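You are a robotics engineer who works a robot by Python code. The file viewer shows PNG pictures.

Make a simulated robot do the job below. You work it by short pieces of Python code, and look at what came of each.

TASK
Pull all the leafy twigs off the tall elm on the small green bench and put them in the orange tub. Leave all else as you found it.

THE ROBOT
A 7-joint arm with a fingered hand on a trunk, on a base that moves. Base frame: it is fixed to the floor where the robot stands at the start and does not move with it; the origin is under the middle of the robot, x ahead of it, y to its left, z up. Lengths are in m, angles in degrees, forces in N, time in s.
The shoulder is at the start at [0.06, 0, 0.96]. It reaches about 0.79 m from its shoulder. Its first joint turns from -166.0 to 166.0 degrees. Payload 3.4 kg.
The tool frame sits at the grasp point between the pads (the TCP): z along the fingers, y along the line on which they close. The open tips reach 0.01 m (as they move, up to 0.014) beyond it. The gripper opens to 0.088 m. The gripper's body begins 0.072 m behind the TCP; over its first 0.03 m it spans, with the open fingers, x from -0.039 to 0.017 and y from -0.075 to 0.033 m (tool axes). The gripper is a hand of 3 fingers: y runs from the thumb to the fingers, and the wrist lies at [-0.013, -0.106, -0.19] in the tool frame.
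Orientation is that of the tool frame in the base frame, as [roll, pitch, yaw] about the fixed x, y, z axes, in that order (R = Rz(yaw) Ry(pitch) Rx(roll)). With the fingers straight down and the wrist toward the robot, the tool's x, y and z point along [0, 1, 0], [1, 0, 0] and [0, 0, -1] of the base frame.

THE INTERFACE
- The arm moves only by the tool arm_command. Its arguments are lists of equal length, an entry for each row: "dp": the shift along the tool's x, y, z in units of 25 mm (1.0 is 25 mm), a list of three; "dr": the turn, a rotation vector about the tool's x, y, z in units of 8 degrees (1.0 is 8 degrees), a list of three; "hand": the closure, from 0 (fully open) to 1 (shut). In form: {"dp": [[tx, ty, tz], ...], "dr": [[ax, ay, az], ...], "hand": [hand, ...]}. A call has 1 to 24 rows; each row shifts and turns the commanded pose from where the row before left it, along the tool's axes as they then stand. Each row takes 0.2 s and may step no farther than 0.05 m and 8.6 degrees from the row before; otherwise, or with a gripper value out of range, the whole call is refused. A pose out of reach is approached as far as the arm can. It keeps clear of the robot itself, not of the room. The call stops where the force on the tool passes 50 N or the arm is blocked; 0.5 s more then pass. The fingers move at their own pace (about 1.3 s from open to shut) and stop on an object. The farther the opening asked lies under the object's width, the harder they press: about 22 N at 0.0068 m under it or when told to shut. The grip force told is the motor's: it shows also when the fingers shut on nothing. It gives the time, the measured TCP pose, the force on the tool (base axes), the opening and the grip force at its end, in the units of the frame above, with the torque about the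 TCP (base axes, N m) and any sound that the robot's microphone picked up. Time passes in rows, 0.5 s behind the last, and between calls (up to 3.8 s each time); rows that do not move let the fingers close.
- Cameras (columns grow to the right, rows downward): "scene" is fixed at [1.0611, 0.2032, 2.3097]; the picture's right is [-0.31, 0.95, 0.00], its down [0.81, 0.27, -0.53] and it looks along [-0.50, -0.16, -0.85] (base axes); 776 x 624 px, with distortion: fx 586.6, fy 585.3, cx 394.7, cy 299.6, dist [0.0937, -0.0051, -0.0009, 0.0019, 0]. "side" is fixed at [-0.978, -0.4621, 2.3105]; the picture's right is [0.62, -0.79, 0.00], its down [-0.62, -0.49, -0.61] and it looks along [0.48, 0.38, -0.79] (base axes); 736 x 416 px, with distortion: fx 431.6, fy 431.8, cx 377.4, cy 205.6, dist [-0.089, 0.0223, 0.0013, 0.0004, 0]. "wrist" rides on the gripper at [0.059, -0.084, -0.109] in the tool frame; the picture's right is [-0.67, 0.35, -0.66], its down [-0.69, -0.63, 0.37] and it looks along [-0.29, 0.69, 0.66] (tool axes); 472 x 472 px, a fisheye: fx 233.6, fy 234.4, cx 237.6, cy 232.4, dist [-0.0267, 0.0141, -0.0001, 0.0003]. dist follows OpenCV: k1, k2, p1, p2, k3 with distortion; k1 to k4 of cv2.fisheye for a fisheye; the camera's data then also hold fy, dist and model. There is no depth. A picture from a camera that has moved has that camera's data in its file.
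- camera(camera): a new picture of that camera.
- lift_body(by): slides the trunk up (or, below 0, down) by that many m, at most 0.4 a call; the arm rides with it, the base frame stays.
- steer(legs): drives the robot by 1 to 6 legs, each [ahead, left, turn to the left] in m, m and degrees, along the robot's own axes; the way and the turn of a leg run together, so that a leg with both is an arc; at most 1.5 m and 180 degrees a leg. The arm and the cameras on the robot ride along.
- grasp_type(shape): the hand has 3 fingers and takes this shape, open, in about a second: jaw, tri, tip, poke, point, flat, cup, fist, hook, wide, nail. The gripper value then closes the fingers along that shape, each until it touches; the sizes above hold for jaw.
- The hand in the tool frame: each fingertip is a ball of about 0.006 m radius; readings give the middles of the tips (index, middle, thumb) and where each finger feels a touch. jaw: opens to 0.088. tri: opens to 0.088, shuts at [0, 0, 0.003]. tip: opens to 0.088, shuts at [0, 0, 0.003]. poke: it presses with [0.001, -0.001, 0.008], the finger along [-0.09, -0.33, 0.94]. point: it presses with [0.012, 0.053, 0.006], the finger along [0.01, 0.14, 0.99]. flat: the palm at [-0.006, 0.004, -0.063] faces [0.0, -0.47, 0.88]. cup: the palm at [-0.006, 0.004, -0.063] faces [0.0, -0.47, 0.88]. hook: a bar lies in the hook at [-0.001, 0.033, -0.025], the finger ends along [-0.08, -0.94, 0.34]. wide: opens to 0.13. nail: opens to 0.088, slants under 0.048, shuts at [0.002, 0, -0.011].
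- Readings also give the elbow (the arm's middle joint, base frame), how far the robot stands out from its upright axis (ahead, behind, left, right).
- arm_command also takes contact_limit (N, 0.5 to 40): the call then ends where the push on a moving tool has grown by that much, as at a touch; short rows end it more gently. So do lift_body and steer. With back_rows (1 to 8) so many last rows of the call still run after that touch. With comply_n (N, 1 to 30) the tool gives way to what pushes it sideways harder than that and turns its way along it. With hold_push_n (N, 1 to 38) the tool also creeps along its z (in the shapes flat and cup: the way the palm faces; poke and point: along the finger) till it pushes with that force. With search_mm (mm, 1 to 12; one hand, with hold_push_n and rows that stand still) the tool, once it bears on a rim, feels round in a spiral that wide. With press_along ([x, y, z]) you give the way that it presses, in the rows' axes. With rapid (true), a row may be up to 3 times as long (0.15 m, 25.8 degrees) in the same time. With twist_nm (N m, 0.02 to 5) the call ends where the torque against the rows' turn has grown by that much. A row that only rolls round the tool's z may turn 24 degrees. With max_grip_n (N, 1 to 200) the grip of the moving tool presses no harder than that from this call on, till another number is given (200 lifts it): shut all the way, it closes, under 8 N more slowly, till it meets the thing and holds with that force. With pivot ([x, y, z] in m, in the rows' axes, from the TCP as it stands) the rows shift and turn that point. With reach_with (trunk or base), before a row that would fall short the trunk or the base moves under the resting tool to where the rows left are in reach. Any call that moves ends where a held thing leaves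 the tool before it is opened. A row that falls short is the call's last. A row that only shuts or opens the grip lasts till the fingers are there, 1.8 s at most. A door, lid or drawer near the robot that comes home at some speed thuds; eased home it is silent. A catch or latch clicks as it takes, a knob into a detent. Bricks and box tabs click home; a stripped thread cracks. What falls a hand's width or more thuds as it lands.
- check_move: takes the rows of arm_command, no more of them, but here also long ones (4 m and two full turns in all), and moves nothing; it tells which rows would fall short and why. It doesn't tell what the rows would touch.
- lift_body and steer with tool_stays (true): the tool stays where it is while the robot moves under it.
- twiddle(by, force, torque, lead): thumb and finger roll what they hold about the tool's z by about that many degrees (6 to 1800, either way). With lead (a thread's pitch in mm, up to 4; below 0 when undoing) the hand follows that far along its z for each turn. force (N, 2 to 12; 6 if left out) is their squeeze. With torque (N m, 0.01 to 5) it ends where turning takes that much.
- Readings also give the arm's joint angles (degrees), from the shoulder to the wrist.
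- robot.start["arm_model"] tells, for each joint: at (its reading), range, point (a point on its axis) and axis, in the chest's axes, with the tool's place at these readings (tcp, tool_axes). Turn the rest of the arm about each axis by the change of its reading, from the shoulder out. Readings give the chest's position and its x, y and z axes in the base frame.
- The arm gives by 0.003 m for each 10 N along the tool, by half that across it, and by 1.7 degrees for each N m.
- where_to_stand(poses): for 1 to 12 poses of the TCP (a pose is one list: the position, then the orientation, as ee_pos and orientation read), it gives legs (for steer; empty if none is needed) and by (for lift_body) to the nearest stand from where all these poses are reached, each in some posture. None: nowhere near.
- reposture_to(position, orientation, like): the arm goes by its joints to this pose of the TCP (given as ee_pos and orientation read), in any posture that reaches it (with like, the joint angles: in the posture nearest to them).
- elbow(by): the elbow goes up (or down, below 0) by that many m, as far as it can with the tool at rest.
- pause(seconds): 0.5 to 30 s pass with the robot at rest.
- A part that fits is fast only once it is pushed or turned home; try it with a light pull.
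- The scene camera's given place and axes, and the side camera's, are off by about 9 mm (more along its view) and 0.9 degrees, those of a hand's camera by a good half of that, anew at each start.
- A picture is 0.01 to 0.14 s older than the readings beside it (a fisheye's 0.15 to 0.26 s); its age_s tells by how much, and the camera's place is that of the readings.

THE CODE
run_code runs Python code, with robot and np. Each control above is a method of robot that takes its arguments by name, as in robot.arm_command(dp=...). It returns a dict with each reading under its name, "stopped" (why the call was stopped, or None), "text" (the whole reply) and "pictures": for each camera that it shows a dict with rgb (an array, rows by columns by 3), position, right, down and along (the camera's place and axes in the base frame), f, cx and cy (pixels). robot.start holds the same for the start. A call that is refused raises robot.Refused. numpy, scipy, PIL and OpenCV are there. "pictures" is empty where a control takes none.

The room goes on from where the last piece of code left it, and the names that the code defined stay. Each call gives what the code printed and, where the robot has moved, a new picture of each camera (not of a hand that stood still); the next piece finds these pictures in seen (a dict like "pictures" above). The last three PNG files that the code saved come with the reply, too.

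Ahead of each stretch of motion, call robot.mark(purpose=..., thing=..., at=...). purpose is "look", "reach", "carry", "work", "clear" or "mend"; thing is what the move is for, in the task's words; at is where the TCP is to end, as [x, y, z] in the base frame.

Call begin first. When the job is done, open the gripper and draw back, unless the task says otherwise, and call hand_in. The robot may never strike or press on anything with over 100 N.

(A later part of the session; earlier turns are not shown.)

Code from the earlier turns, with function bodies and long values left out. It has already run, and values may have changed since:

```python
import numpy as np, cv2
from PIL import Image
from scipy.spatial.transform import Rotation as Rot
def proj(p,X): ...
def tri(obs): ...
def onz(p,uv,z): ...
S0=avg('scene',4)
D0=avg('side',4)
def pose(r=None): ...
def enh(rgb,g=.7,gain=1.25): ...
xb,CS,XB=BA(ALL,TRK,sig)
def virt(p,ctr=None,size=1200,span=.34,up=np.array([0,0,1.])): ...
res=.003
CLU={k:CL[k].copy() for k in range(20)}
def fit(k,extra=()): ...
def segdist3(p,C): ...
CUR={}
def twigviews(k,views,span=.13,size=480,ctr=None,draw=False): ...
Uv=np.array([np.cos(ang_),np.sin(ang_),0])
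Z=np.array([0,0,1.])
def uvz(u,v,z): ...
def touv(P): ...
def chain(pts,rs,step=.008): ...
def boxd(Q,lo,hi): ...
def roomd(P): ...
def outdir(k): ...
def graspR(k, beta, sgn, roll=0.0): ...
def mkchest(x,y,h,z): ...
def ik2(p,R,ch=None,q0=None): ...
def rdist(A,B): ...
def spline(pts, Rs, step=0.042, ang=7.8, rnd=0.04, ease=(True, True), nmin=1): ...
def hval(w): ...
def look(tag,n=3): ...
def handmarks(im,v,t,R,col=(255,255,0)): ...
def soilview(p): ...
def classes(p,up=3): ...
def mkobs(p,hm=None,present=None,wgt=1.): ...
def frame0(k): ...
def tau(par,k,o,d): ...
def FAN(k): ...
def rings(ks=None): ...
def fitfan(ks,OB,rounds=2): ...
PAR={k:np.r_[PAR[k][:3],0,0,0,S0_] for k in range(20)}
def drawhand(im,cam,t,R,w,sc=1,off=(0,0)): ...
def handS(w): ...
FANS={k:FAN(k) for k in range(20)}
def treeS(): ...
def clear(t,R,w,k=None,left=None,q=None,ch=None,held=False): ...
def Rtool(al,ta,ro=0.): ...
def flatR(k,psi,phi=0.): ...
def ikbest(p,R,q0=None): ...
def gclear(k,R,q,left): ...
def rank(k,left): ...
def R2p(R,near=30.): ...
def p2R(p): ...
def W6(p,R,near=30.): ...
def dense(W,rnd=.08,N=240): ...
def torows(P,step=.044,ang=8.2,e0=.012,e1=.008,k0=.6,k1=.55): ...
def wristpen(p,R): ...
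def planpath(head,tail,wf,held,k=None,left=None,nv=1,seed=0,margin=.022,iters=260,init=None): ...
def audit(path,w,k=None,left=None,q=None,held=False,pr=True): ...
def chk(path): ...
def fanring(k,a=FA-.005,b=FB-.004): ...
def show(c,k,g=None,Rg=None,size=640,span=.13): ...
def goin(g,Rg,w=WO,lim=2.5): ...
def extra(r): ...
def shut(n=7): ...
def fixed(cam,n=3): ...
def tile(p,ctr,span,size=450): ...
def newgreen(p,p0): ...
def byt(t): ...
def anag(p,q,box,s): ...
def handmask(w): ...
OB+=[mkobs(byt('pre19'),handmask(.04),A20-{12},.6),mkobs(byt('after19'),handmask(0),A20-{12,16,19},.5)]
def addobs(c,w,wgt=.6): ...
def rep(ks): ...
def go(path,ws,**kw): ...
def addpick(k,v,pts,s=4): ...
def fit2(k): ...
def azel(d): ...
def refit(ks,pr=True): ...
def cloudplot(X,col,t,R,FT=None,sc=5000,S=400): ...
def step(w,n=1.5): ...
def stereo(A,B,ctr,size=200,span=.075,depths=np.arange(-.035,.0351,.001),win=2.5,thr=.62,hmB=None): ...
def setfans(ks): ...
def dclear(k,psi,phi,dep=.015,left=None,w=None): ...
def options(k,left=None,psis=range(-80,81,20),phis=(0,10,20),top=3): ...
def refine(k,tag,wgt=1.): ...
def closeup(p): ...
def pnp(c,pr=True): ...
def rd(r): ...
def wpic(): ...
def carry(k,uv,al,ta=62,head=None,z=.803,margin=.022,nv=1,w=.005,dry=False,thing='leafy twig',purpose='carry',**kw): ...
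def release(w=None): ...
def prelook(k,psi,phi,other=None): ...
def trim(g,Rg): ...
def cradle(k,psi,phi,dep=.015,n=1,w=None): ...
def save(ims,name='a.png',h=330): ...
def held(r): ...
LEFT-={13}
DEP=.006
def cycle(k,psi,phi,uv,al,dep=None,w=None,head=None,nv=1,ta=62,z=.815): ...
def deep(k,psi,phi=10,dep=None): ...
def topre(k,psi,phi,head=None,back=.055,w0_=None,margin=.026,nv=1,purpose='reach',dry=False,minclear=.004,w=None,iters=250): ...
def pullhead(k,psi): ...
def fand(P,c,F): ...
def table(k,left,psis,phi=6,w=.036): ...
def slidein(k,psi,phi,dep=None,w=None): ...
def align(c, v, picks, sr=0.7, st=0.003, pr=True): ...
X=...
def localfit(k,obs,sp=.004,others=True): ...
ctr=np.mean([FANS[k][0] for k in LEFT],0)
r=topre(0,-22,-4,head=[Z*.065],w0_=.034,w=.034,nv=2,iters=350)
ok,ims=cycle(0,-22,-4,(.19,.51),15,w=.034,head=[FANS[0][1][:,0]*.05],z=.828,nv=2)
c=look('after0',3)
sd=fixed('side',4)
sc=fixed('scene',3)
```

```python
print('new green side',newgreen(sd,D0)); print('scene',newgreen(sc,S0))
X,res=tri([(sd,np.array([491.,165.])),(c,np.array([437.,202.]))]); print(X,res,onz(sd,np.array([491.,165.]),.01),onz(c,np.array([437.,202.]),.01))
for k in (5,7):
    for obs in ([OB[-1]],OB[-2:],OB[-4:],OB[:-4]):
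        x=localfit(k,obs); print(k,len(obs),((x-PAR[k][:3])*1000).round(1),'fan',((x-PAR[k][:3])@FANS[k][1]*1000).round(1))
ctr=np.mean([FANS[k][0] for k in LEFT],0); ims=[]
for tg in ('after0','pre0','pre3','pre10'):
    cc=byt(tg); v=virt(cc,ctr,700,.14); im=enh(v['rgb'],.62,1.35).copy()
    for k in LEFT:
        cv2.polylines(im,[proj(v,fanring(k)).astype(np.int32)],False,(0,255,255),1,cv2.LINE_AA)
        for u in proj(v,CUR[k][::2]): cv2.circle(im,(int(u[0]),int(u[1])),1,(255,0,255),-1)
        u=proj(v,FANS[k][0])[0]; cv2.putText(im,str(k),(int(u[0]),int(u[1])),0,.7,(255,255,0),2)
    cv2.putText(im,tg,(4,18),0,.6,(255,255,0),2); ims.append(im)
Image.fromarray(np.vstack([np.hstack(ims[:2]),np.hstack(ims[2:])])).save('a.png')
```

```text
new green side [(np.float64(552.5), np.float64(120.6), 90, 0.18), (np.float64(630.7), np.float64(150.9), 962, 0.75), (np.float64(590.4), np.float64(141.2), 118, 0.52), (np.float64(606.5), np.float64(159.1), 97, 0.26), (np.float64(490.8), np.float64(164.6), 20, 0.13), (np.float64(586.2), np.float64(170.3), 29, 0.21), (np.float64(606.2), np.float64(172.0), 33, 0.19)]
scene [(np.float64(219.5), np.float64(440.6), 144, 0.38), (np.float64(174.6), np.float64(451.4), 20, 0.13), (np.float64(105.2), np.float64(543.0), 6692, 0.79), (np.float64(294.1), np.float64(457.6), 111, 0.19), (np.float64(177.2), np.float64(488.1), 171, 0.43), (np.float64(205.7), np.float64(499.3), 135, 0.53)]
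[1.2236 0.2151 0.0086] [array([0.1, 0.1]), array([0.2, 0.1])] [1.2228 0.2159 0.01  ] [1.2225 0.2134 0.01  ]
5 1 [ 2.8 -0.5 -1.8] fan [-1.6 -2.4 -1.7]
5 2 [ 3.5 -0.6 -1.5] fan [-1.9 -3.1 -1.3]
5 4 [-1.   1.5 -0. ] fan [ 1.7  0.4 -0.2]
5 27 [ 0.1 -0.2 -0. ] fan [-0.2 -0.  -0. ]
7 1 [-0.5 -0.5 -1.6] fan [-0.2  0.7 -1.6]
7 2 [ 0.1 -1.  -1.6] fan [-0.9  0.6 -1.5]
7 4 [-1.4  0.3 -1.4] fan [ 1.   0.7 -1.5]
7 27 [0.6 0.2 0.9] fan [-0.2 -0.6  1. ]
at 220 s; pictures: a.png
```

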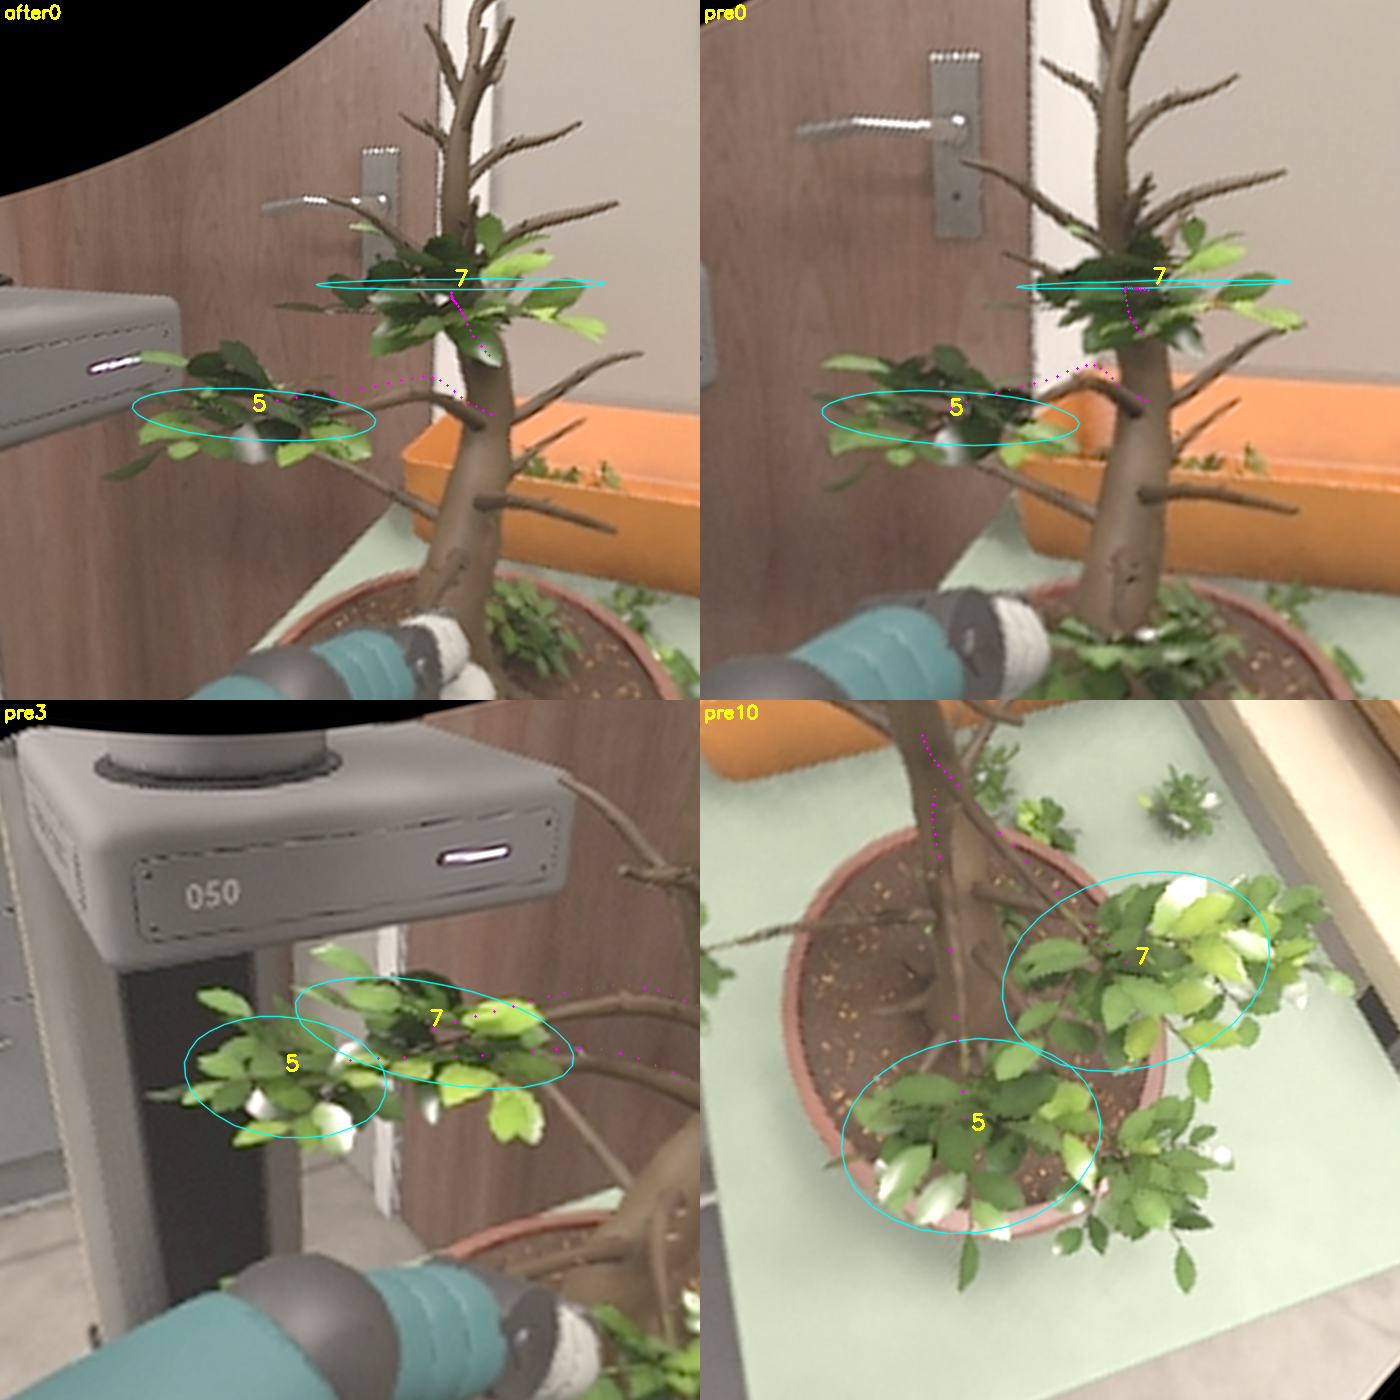

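```python
FLOOR0=np.array([1.223,.215,.01])
ADJ={}
def deep(k,psi,phi=10,dep=None):
    dep=DEP if dep in (None,.015) else dep
    ro,dx,dy=ADJ.get(k,(0,0,0))
    c,F=FANS[k]; a=flatR(k,psi,0)[:,2]; R=flatR(k,psi,phi)@Rot.from_euler('z',ro,degrees=True).as_matrix()
    return c+a*dep-F[:,2]*.0012+R[:,0]*(.0018+dx)+R[:,1]*dy,R,a
def trim(g,Rg):
    t,R=pose(); e=(g-t)@R
    return (e*.8/.025).tolist() if np.abs(e).max()>.0015 else None
# weight recent views (same base stand, same side)
for k in (5,7):
    x=localfit(k,OB[-6:]); print(k,((x-PAR[k][:3])*1000).round(1))
    PAR[k][:3]=x; CLU[k]=x.copy()
setfans(LEFT)
DEP=.004
for ro in (0,-10,-15,10):
  for dx in (0,-.003):
    ADJ[5]=(ro,dx,0)
    for phi in (6,12):
        print(ro,dx,phi,end=' '); table(5,{5,7},(0,10,20,30),phi=phi,w=.032)
```

```text
5 [-0.7  1.1 -0.8]
7 [-1.5  0.7 -1.3]
0 0 6 5 left []  0:(32,1,86 m31 y-69) 10:(31,2,86 m24 y-60) 20:(31,2,85 m16 y-50) 30:(31,2,84 m5 y-40)
0 0 12 5 left []  0:(32,1,90 m36 y-69) 10:(33,1,89 m29 y-60) 20:(32,2,89 m21 y-50) 30:(32,1,88 m13 y-40)
0 -0.003 6 5 left []  0:(33,3,86 m32 y-69) 10:(33,5,86 m24 y-60) 20:(34,5,85 m16 y-50) 30:(34,5,84 m6 y-40)
0 -0.003 12 5 left []  0:(34,3,90 m36 y-69) 10:(35,4,89 m29 y-60) 20:(35,5,89 m22 y-50) 30:(35,4,88 m13 y-40)
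-10 0 6 5 left []  0:(31,4,85 m36 y-69) 10:(30,6,85 m29 y-60) 20:(29,6,85 m21 y-50) 30:(28,6,84 m11 y-40)
-10 0 12 5 left []  0:(32,4,89 m41 y-69) 10:(31,5,89 m34 y-60) 20:(30,6,89 m26 y-50) 30:(30,5,88 m18 y-40)
-10 -0.003 6 5 left []  0:(32,7,85 m36 y-69) 10:(31,9,85 m29 y-60) 20:(31,9,85 m21 y-50) 30:(30,9,84 m12 y-40)
-10 -0.003 12 5 left []  0:(33,7,89 m41 y-69) 10:(33,8,89 m34 y-60) 20:(32,9,89 m26 y-50) 30:(32,8,88 m18 y-40)
-15 0 6 5 left []  0:(30,6,85 m38 y-69) 10:(29,8,85 m31 y-60) 20:(28,8,84 m23 y-50) 30:(27,8,83 m14 y-40)
-15 0 12 5 left []  0:(32,6,89 m43 y-69) 10:(31,7,89 m36 y-60) 20:(30,8,88 m28 y-50) 30:(29,7,88 m20 y-40)
-15 -0.003 6 5 left []  0:(31,9,84 m36 y-69) 10:(31,11,84 m31 y-60) 20:(30,11,84 m23 y-50) 30:(29,11,83 m14 y-40)
-15 -0.003 12 5 left []  0:(33,9,88 m42 y-69) 10:(32,10,88 m36 y-60) 20:(31,11,88 m28 y-50) 30:(30,10,88 m20 y-40)
10 0 6 5 left []  0:(33,-2,86 m26 y-69) 10:(33,-1,85 m18 y-60) 20:(33,-1,85 m9 y-50)
10 0 12 5 left []  0:(31,-2,89 m30 y-69) 10:(31,-1,89 m23 y-60) 20:(32,-1,89 m15 y-50) 30:(33,-2,88 m6 y-40)
10 -0.003 6 5 left []  0:(34,0,86 m26 y-69) 10:(34,1,86 m18 y-60) 20:(35,1,85 m10 y-50)
10 -0.003 12 5 left []  0:(32,0,90 m30 y-69) 10:(33,0,90 m23 y-60) 20:(34,1,89 m15 y-50) 30:(35,0,89 m6 y-40)
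at 220 s; pictures: none, as the robot has not moved
```

```python
ADJ[5]=(-10,-.002,0)
a0=pose()[1][:,2]
r=topre(5,12,7,head=[-a0*.05],w0_=.01,w=.032,nv=1,iters=200,back=.05,margin=.02)
if r:
    im=prelook(5,12,7,['pre0','pre10']); Image.fromarray(im).save('a.png')
    for k in (5,7):
      for obs in ([OB[-1]],OB[-3:],OB[-7:],OB[:-1]):
        x=localfit(k,obs); print(k,len(obs),((x-PAR[k][:3])*1000).round(1),'tool',((x-PAR[k][:3])@pose()[1]*1000).round(1))
```

```text
rows 6 clear wood/leaf/room [0.024 0.02  0.048] at [0 5 0] ikerr 0.0002 jump 5 margin 18 [ 17.  54. -37.  79.  57.  95.  17.]
go: t 221.7 None err mm [ 0.1  2.4 -2.4] deg 0.2 w 0.0304 grip 0.0 q [ 17.  55. -38.  78.  58.  96.  16.] [] {}
refined 5 moved mm [-1.3 -0.3  0.8] axis [110.   5.] rot [-1.  3. -3.]
clear (array([0.0296, 0.0078, 0.0855]), np.float64(28.40819852003326))
5 1 [0.6 0.2 0.6] tool [-0.5 -0.7  0.1]
5 3 [ 3.  -0.7 -1.1] tool [-2.3  0.3  2.3]
5 7 [-0.6  1.1 -0.4] tool [-0.2  0.6 -1.2]
5 31 [-0.1  0.  -0.1] tool [ 0.   0.1 -0. ]
7 1 [ 2.6 -4.8 -4.4] tool [-0.1  3.2  6.2]
7 3 [-0.  -0.6 -1.1] tool [0.2 1.  0.7]
7 7 [-1.1  0.6 -0.8] tool [ 0.5  1.1 -1. ]
7 31 [ 0.1 -0.1  0.1] tool [ 0.  -0.2  0.1]
at 222 s; pictures: scene, wrist, side, a.png
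```

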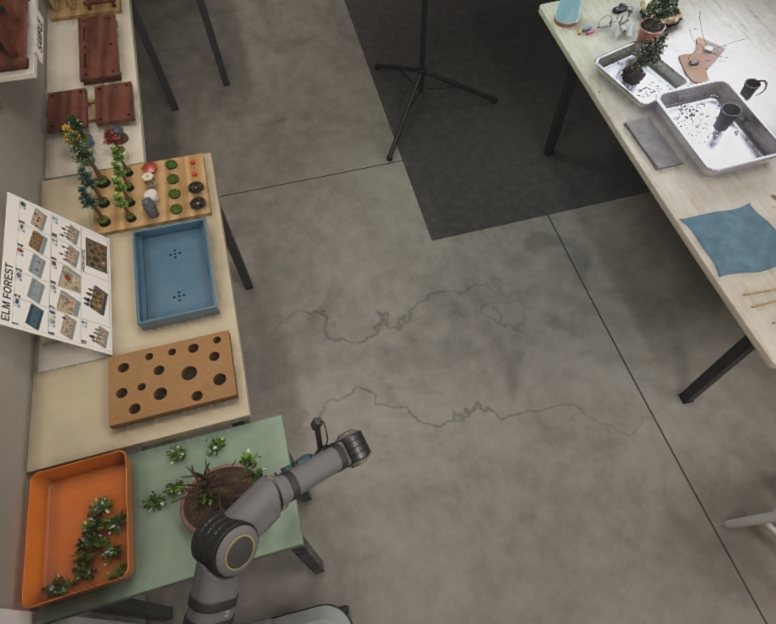

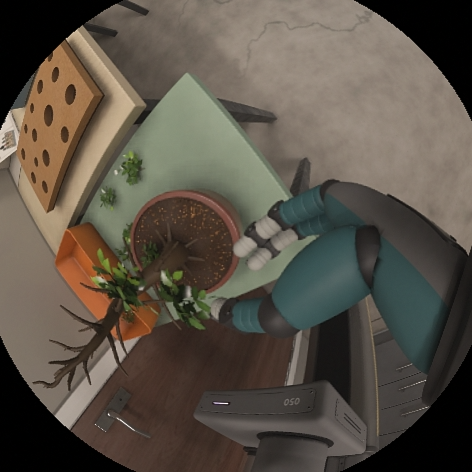

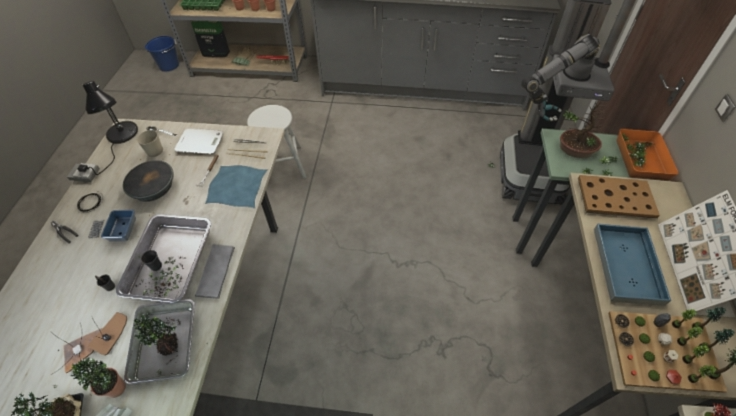

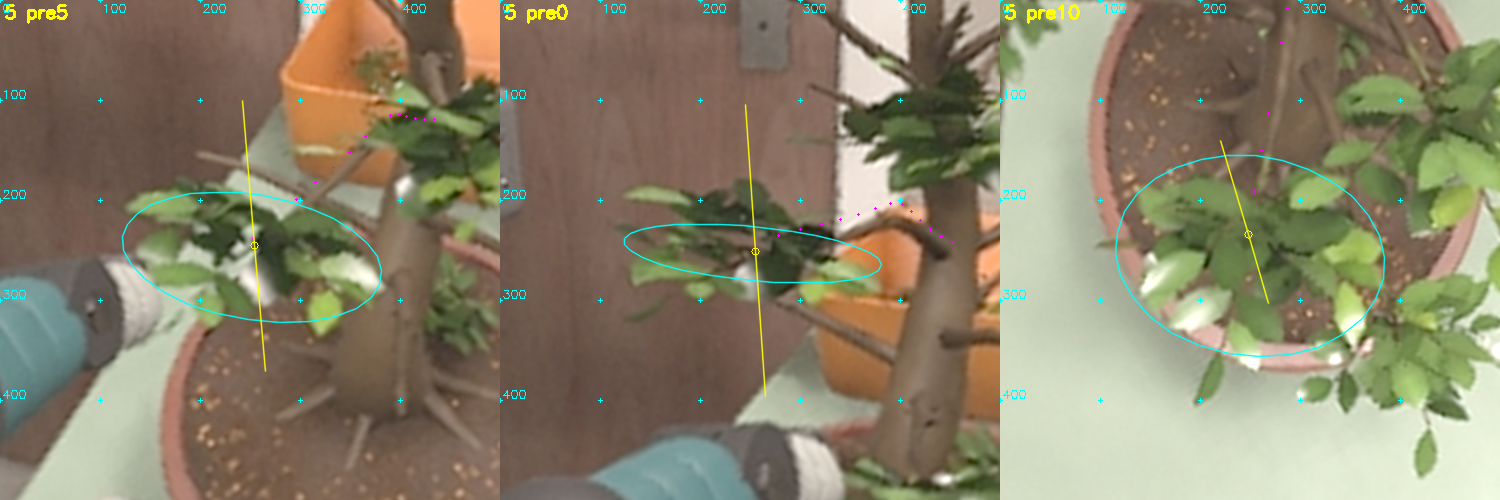

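```python
ok,ims=cycle(5,12,7,(.19,.51),15,w=.032,head=[FANS[5][1][:,0]*.05+Uv*.004],z=.828,nv=2)
print(ok,LEFT); save(ims,h=450)
```

```text
own gap 0.005
rows 6 clear wood/leaf/room [0.031 0.008 0.087] at [5 5 5] ikerr 0.0001 jump 3 margin 20 [  8.  49. -39.  90.  59.  90.  16.]
go: t 223.1 None err mm [-0.7  0.1  1.2] deg 0.3 w 0.0305 grip 0.1 q [  8.  49. -39.  90.  59.  90.  17.] [] {}
tool err [ 0.7 -1.  -0.6]
trim None
t 224.5 w 0.0136 grip 1.3 F [0.25, 0.06, 0.2] [10.0, 10.0, -16.0] {'touch': [[5.4, 5.1, 2.1], None, [-1.6, -12.4, 0.6]], 'heard': 'pop'} None
t 225.0 w 0.0123 grip 0.7 F [0.35, 0.33, 0.09] [10.0, 10.0, -17.0] {'touch': [[4.8, 5.1, 2.0], None, [-1.0, -11.9, 0.4]]} None
rows 19 clear wood/leaf/room [ 0.023  0.007 -0.   ] at [ 9  0 16] ikerr 0.0002 jump 17 margin 2 [-61.  66. -35.  66.  31.  52.  43.]
NOT RUN [[ 0.036  0.053  0.05   0.054  0.037  0.029  0.024  0.039  0.028  0.023  0.032  0.05   0.088  0.1    0.1    0.1    0.1    0.1    0.1  ]
 [ 0.007  0.015  0.019  0.039  0.061  0.077  0.096  0.1    0.1    0.1    0.1    0.1    0.1    0.1    0.1    0.1    0.1    0.1    0.1  ]
 [ 0.095  0.103  0.102  0.1    0.1    0.1    0.098  0.092  0.081  0.072  0.061  0.047  0.045  0.057  0.056  0.01  -0.    -0.    -0.   ]]
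LOST OR NOT RUN
False {7}
at 225 s; pictures: scene, wrist, side, a.png
```

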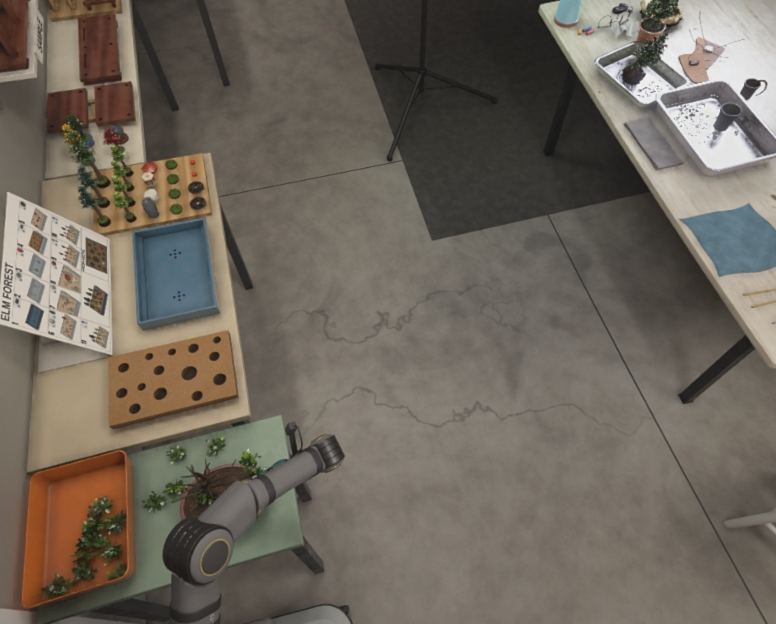

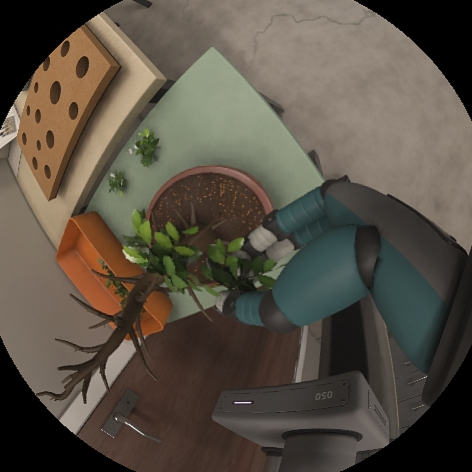

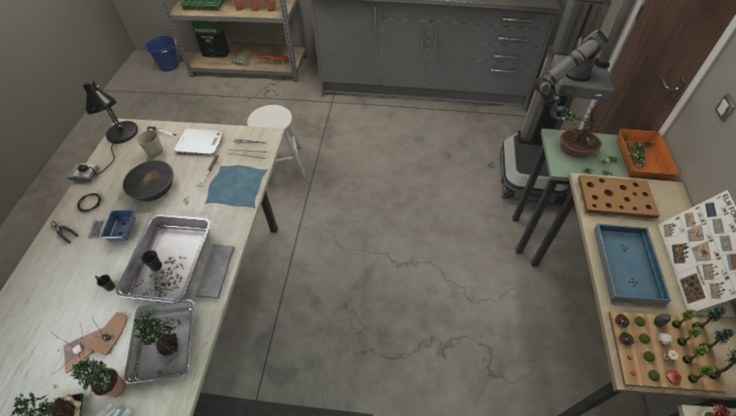

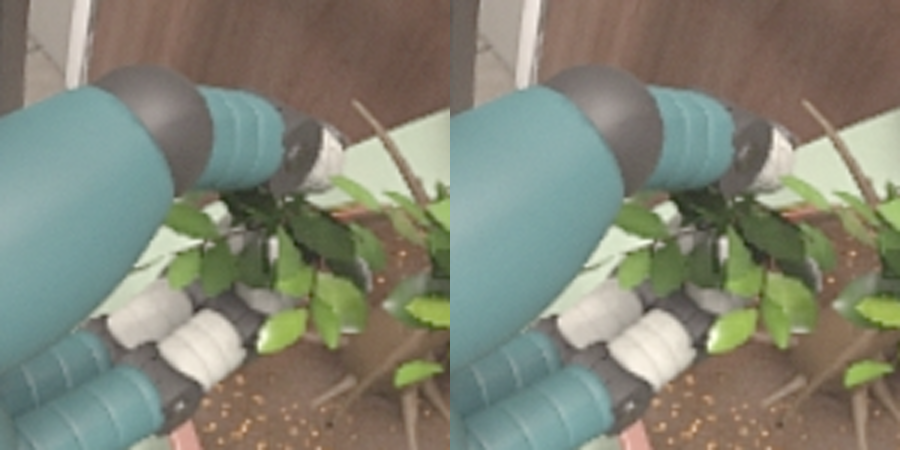

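```python
r=carry(5,(.20,.475),15,head=[FANS[5][1][:,0]*.05+Uv*.004],z=.83,nv=2)
if held(r): r=release(.034)
print(LEFT)
```

```text
rows 19 clear wood/leaf/room [0.023 0.007 0.035] at [ 9  0 16] ikerr 0.0001 jump 12 margin 5 [-57.  58. -27.  78.  21.  44.  43.]
go: t 229.7 None err mm [0.5 0.6 1.3] deg 0.4 w 0.0098 grip 0.8 q [-54.  56. -23.  79.  17.  43.  46.] [] {'touch': [[0.0048, 0.0041, 0.0022], None, [-0.0001, -0.0095, 0.0019]]}
t 231.1 w 0.0303 grip 0.0 F [0.02, -0.04, 0.02] [23.0, 24.0, -24.0] {} None
{7}
at 231 s; pictures: scene, wrist, side
```

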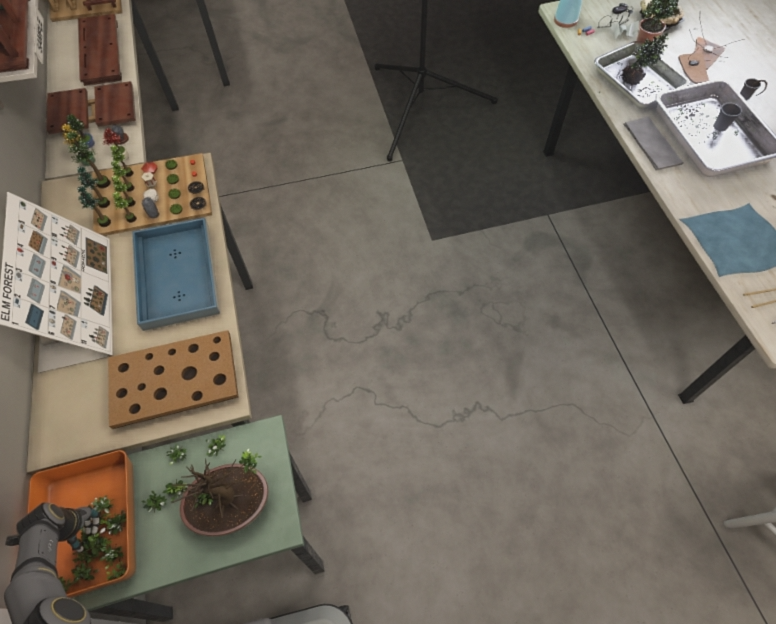

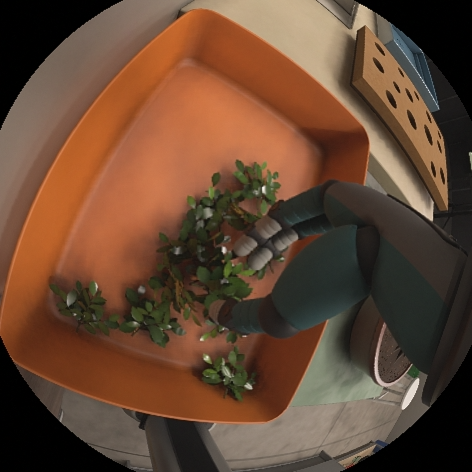

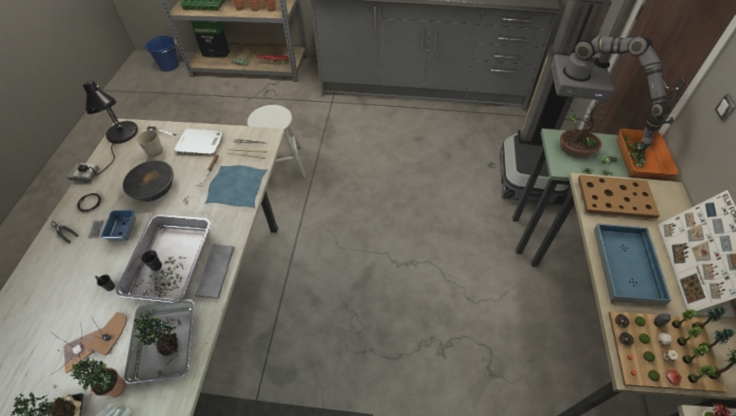

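```python
r=topre(7,-18,7,head=[Z*.065],w0_=.034,w=.036,nv=2,iters=350)
if r:
    im=prelook(7,-18,7,['pre0','pre10']); Image.fromarray(im).save('a.png')
    for obs in ([OB[-1]],OB[-3:],OB[-8:],OB[:-1]):
        x=localfit(7,obs); print(len(obs),((x-PAR[7][:3])*1000).round(1),'tool',((x-PAR[7][:3])@pose()[1]*1000).round(1))
```

```text
rows 18 clear wood/leaf/room [0.019 0.018 0.035] at [13 14  0] ikerr 0.0001 jump 14 margin 3 [ 12.  55. -42.  72.  61.  98.  31.]
go: t 236.0 None err mm [-2.3 -2.6  1.5] deg 0.2 w 0.0339 grip 0.1 q [ 12.  55. -42.  70.  60.  99.  32.] [] {}
refined 7 moved mm [ 0.3  0.3 -0.1] axis [137.   6.] rot [ 2.  1. -4.]
clear (array([0.0253, 0.1   , 0.1084]), np.float64(25.4339276022334))
1 [-6.2  0.8  0.8] tool [ 5.   0.4 -3.7]
3 [-1.7  0.3 -0.8] tool [ 1.3  1.1 -0.9]
8 [-1.3  0.7 -0.7] tool [ 0.7  1.  -1. ]
32 [ 0.3 -0.   0.1] tool [-0.3 -0.2  0.1]
at 236 s; pictures: scene, wrist, side, a.png
```

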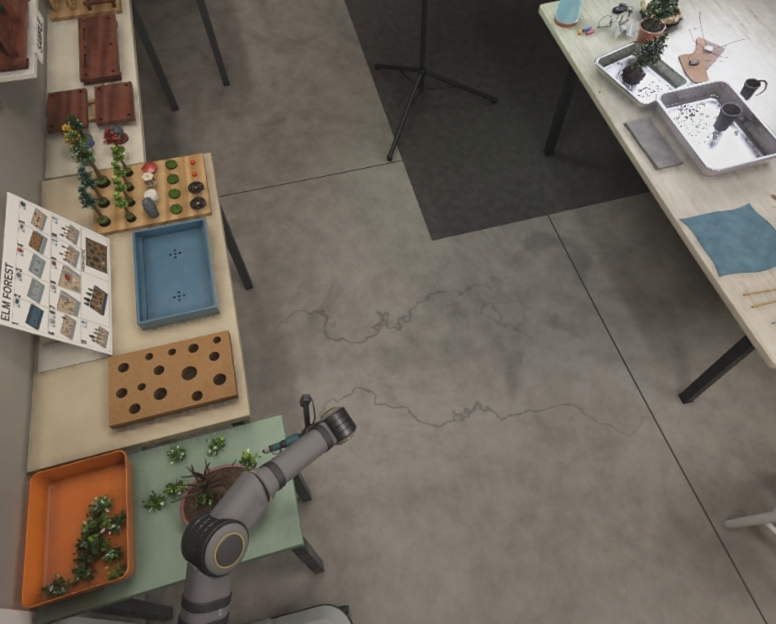

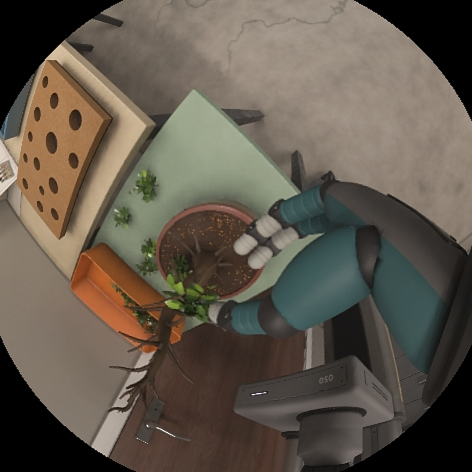

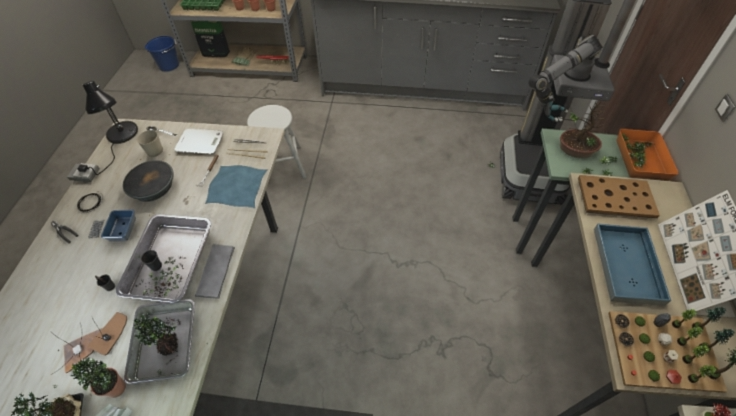

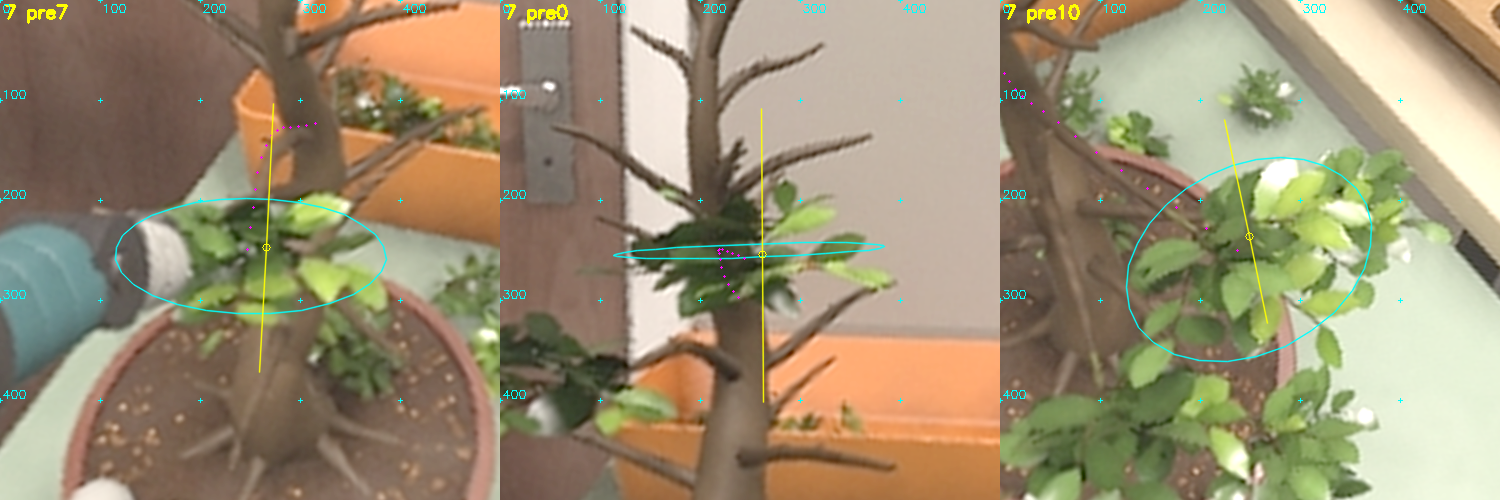

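```python
FANS[7]=(FANS[7][0]+pose()[1]@np.array([.001,.0012,-.001]),FANS[7][1])
ok,ims=cycle(7,-18,7,(.165,.48),15,w=.036,head=[FANS[7][1][:,0]*.04],z=.83,nv=2)
print(ok,LEFT); save(ims,h=450)
```

```text
own gap 0.007
rows 6 clear wood/leaf/room [0.027 0.1   0.108] at [5 0 5] ikerr 0.0001 jump 3 margin 17 [  4.  51. -42.  81.  62.  94.  31.]
go: t 237.5 None err mm [ 2.3  2.6 -0.8] deg 0.4 w 0.0339 grip 0.0 q [  4.  51. -42.  82.  62.  94.  31.] [] {}
tool err [-3.3  0.9 -1. ]
trim [ 2.6 -0.7  0.8]
t 238.3 w 0.0145 grip 0.1 F None [14.0, 14.0, -17.0] {'touch': [[4.3, 9.4, 1.7], None, [-0.6, -13.1, -1.3]]} None
t 238.8 w 0.016 grip 0.9 F [-0.11, -0.07, 0.21] [14.0, 13.0, -17.0] {'touch': [[4.8, 9.4, 2.1], [-8.4, 8.1, 2.6], [-0.5, -12.0, -1.3]], 'heard': 'pop'} None
rows 19 clear wood/leaf/room [0.026 0.1   0.03 ] at [ 7  0 16] ikerr 0.0001 jump 7 margin 20 [-61.  70. -43.  65.  41.  54.  35.]
go: t 243.0 None err mm [2.1 2.4 3.6] deg 0.3 w 0.0158 grip 1.4 q [-60.  67. -40.  66.  37.  53.  36.] [] {'touch': [[0.0051, 0.0096, 0.0005], [-0.0082, 0.0081, 0.003], [-0.0005, -0.0098, 0.001]]}
t 245.1 w 0.0317 grip 0.1 F [0.04, -0.11, -0.05] [22.0, 24.0, -22.0] {} None
True set()
at 245 s; pictures: scene, wrist, side, a.png
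```

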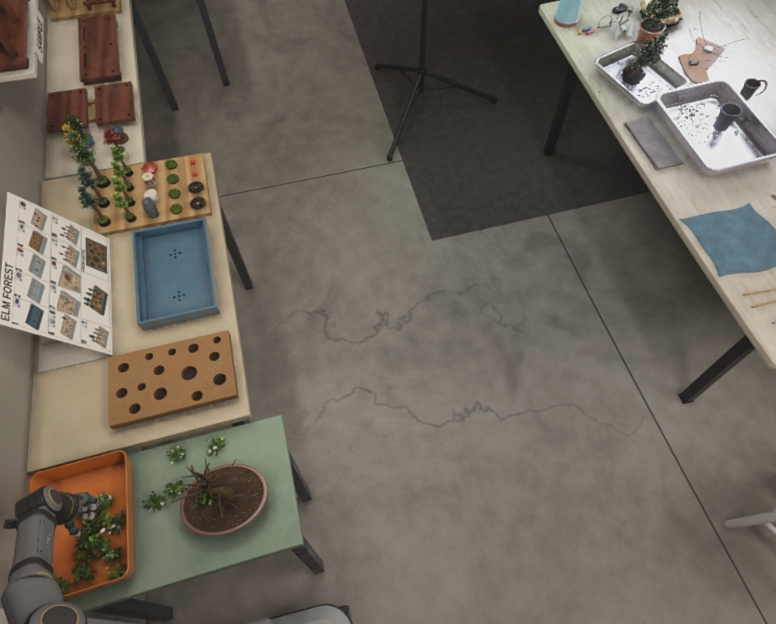

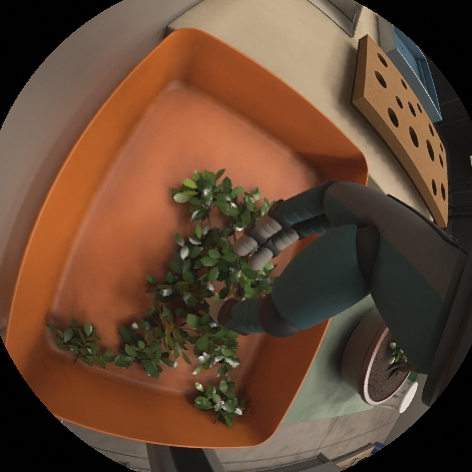

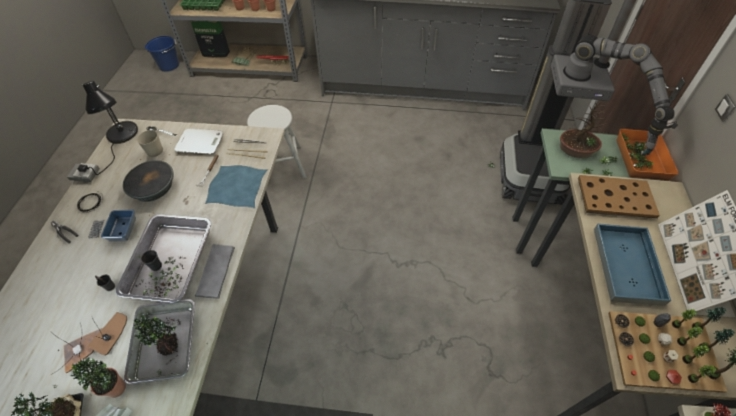

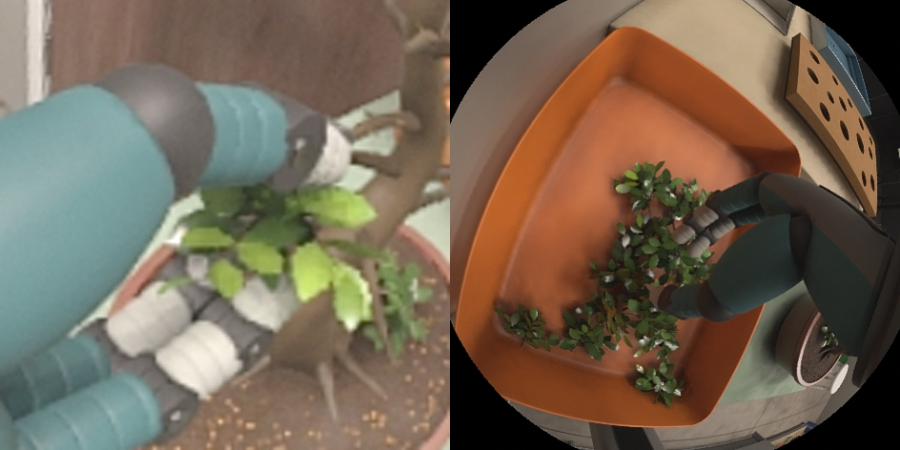

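```python
print([(i,c.get('tag')) for i,c in enumerate(CS)])
P=uvz(.19,.204,.835); ims=[]
tags=[c for c in CS if c.get('model')=='fisheye'][-16:]
for c in tags:
    im=tile(c,P,.11,360).copy(); cv2.putText(im,str(c.get('tag')),(4,18),0,.6,(255,255,0),2); ims.append(im)
Image.fromarray(np.vstack([np.hstack(ims[i:i+4]) for i in range(0,16,4)])).save('a.png')
```

```text
[(0, 'start'), (1, 'o135hi'), (2, 'o135'), (3, 'o108'), (4, 'o82'), (5, 'o55'), (6, 'o30'), (7, None), (8, None), (9, 'stand'), (10, 'pre12'), (11, 'at12'), (12, 'shut12'), (13, 'after12'), (14, 'shutempty'), (15, 'pre19'), (16, 'at19'), (17, 'shut19'), (18, 'after19'), (19, 'pre6'), (20, 'at6'), (21, 'after6'), (22, 'pre1'), (23, 'at1'), (24, 'shut1'), (25, 'after1'), (26, 'pre4'), (27, 'at4'), (28, 'pre9'), (29, 'pre13'), (30, 'after13'), (31, 'pre14'), (32, 'pre8'), (33, 'pre11'), (34, 'pre18'), (35, 'pre15'), (36, 'pre10'), (37, 'pre2'), (38, 'pre17'), (39, 'pre3'), (40, 'pre0'), (41, 'after0'), (42, 'pre5'), (43, 'pre7')]
at 245 s; pictures: a.png
```

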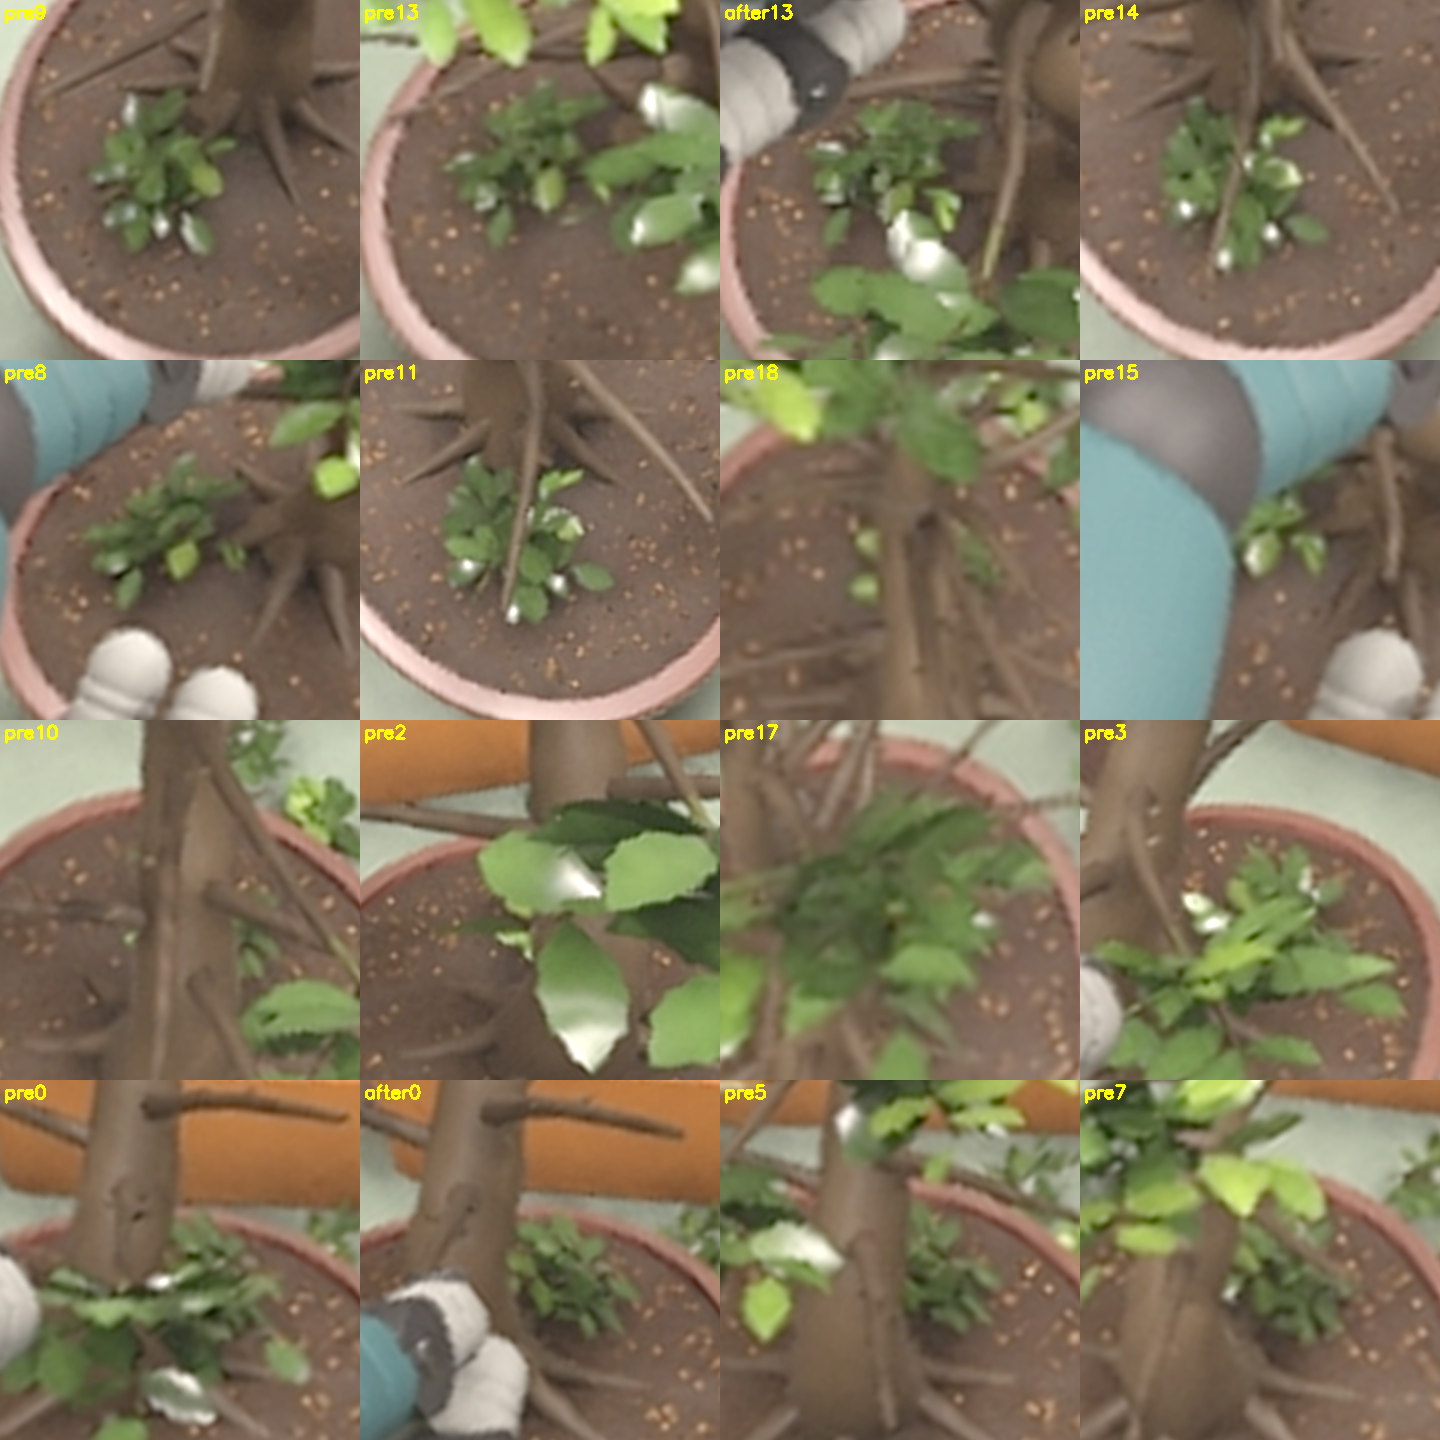

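```python
P=(FANS[19][0]+FANS[16][0])/2; ims=[]
for i in (9,6,14,15,16,17,18,19):
    c=CS[i]; v=virt(c,P,450,.16); im=enh(v['rgb'],.62,1.35).copy()
    for k in (16,19,17,18,14,15):
        u=proj(v,FANS[k][0])[0]; cv2.putText(im,str(k),(int(u[0])-8,int(u[1])+5),0,.5,(255,0,255) if k in(16,19) else (0,255,255),2 if k in (16,19) else 1)
    cv2.putText(im,str(c.get('tag')),(4,18),0,.6,(255,255,0),2); ims.append(im)
Image.fromarray(np.vstack([np.hstack(ims[i:i+4]) for i in range(0,8,4)])).save('a.png')
for k in (16,19): print(k,touv(FANS[k][0]).round(3),azel(FANS[k][1][:,0]))
```

```text
16 [0.198 0.206 1.081] [-51.  32.]
19 [0.177 0.163 1.104] [-128.   60.]
at 245 s; pictures: a.png
```

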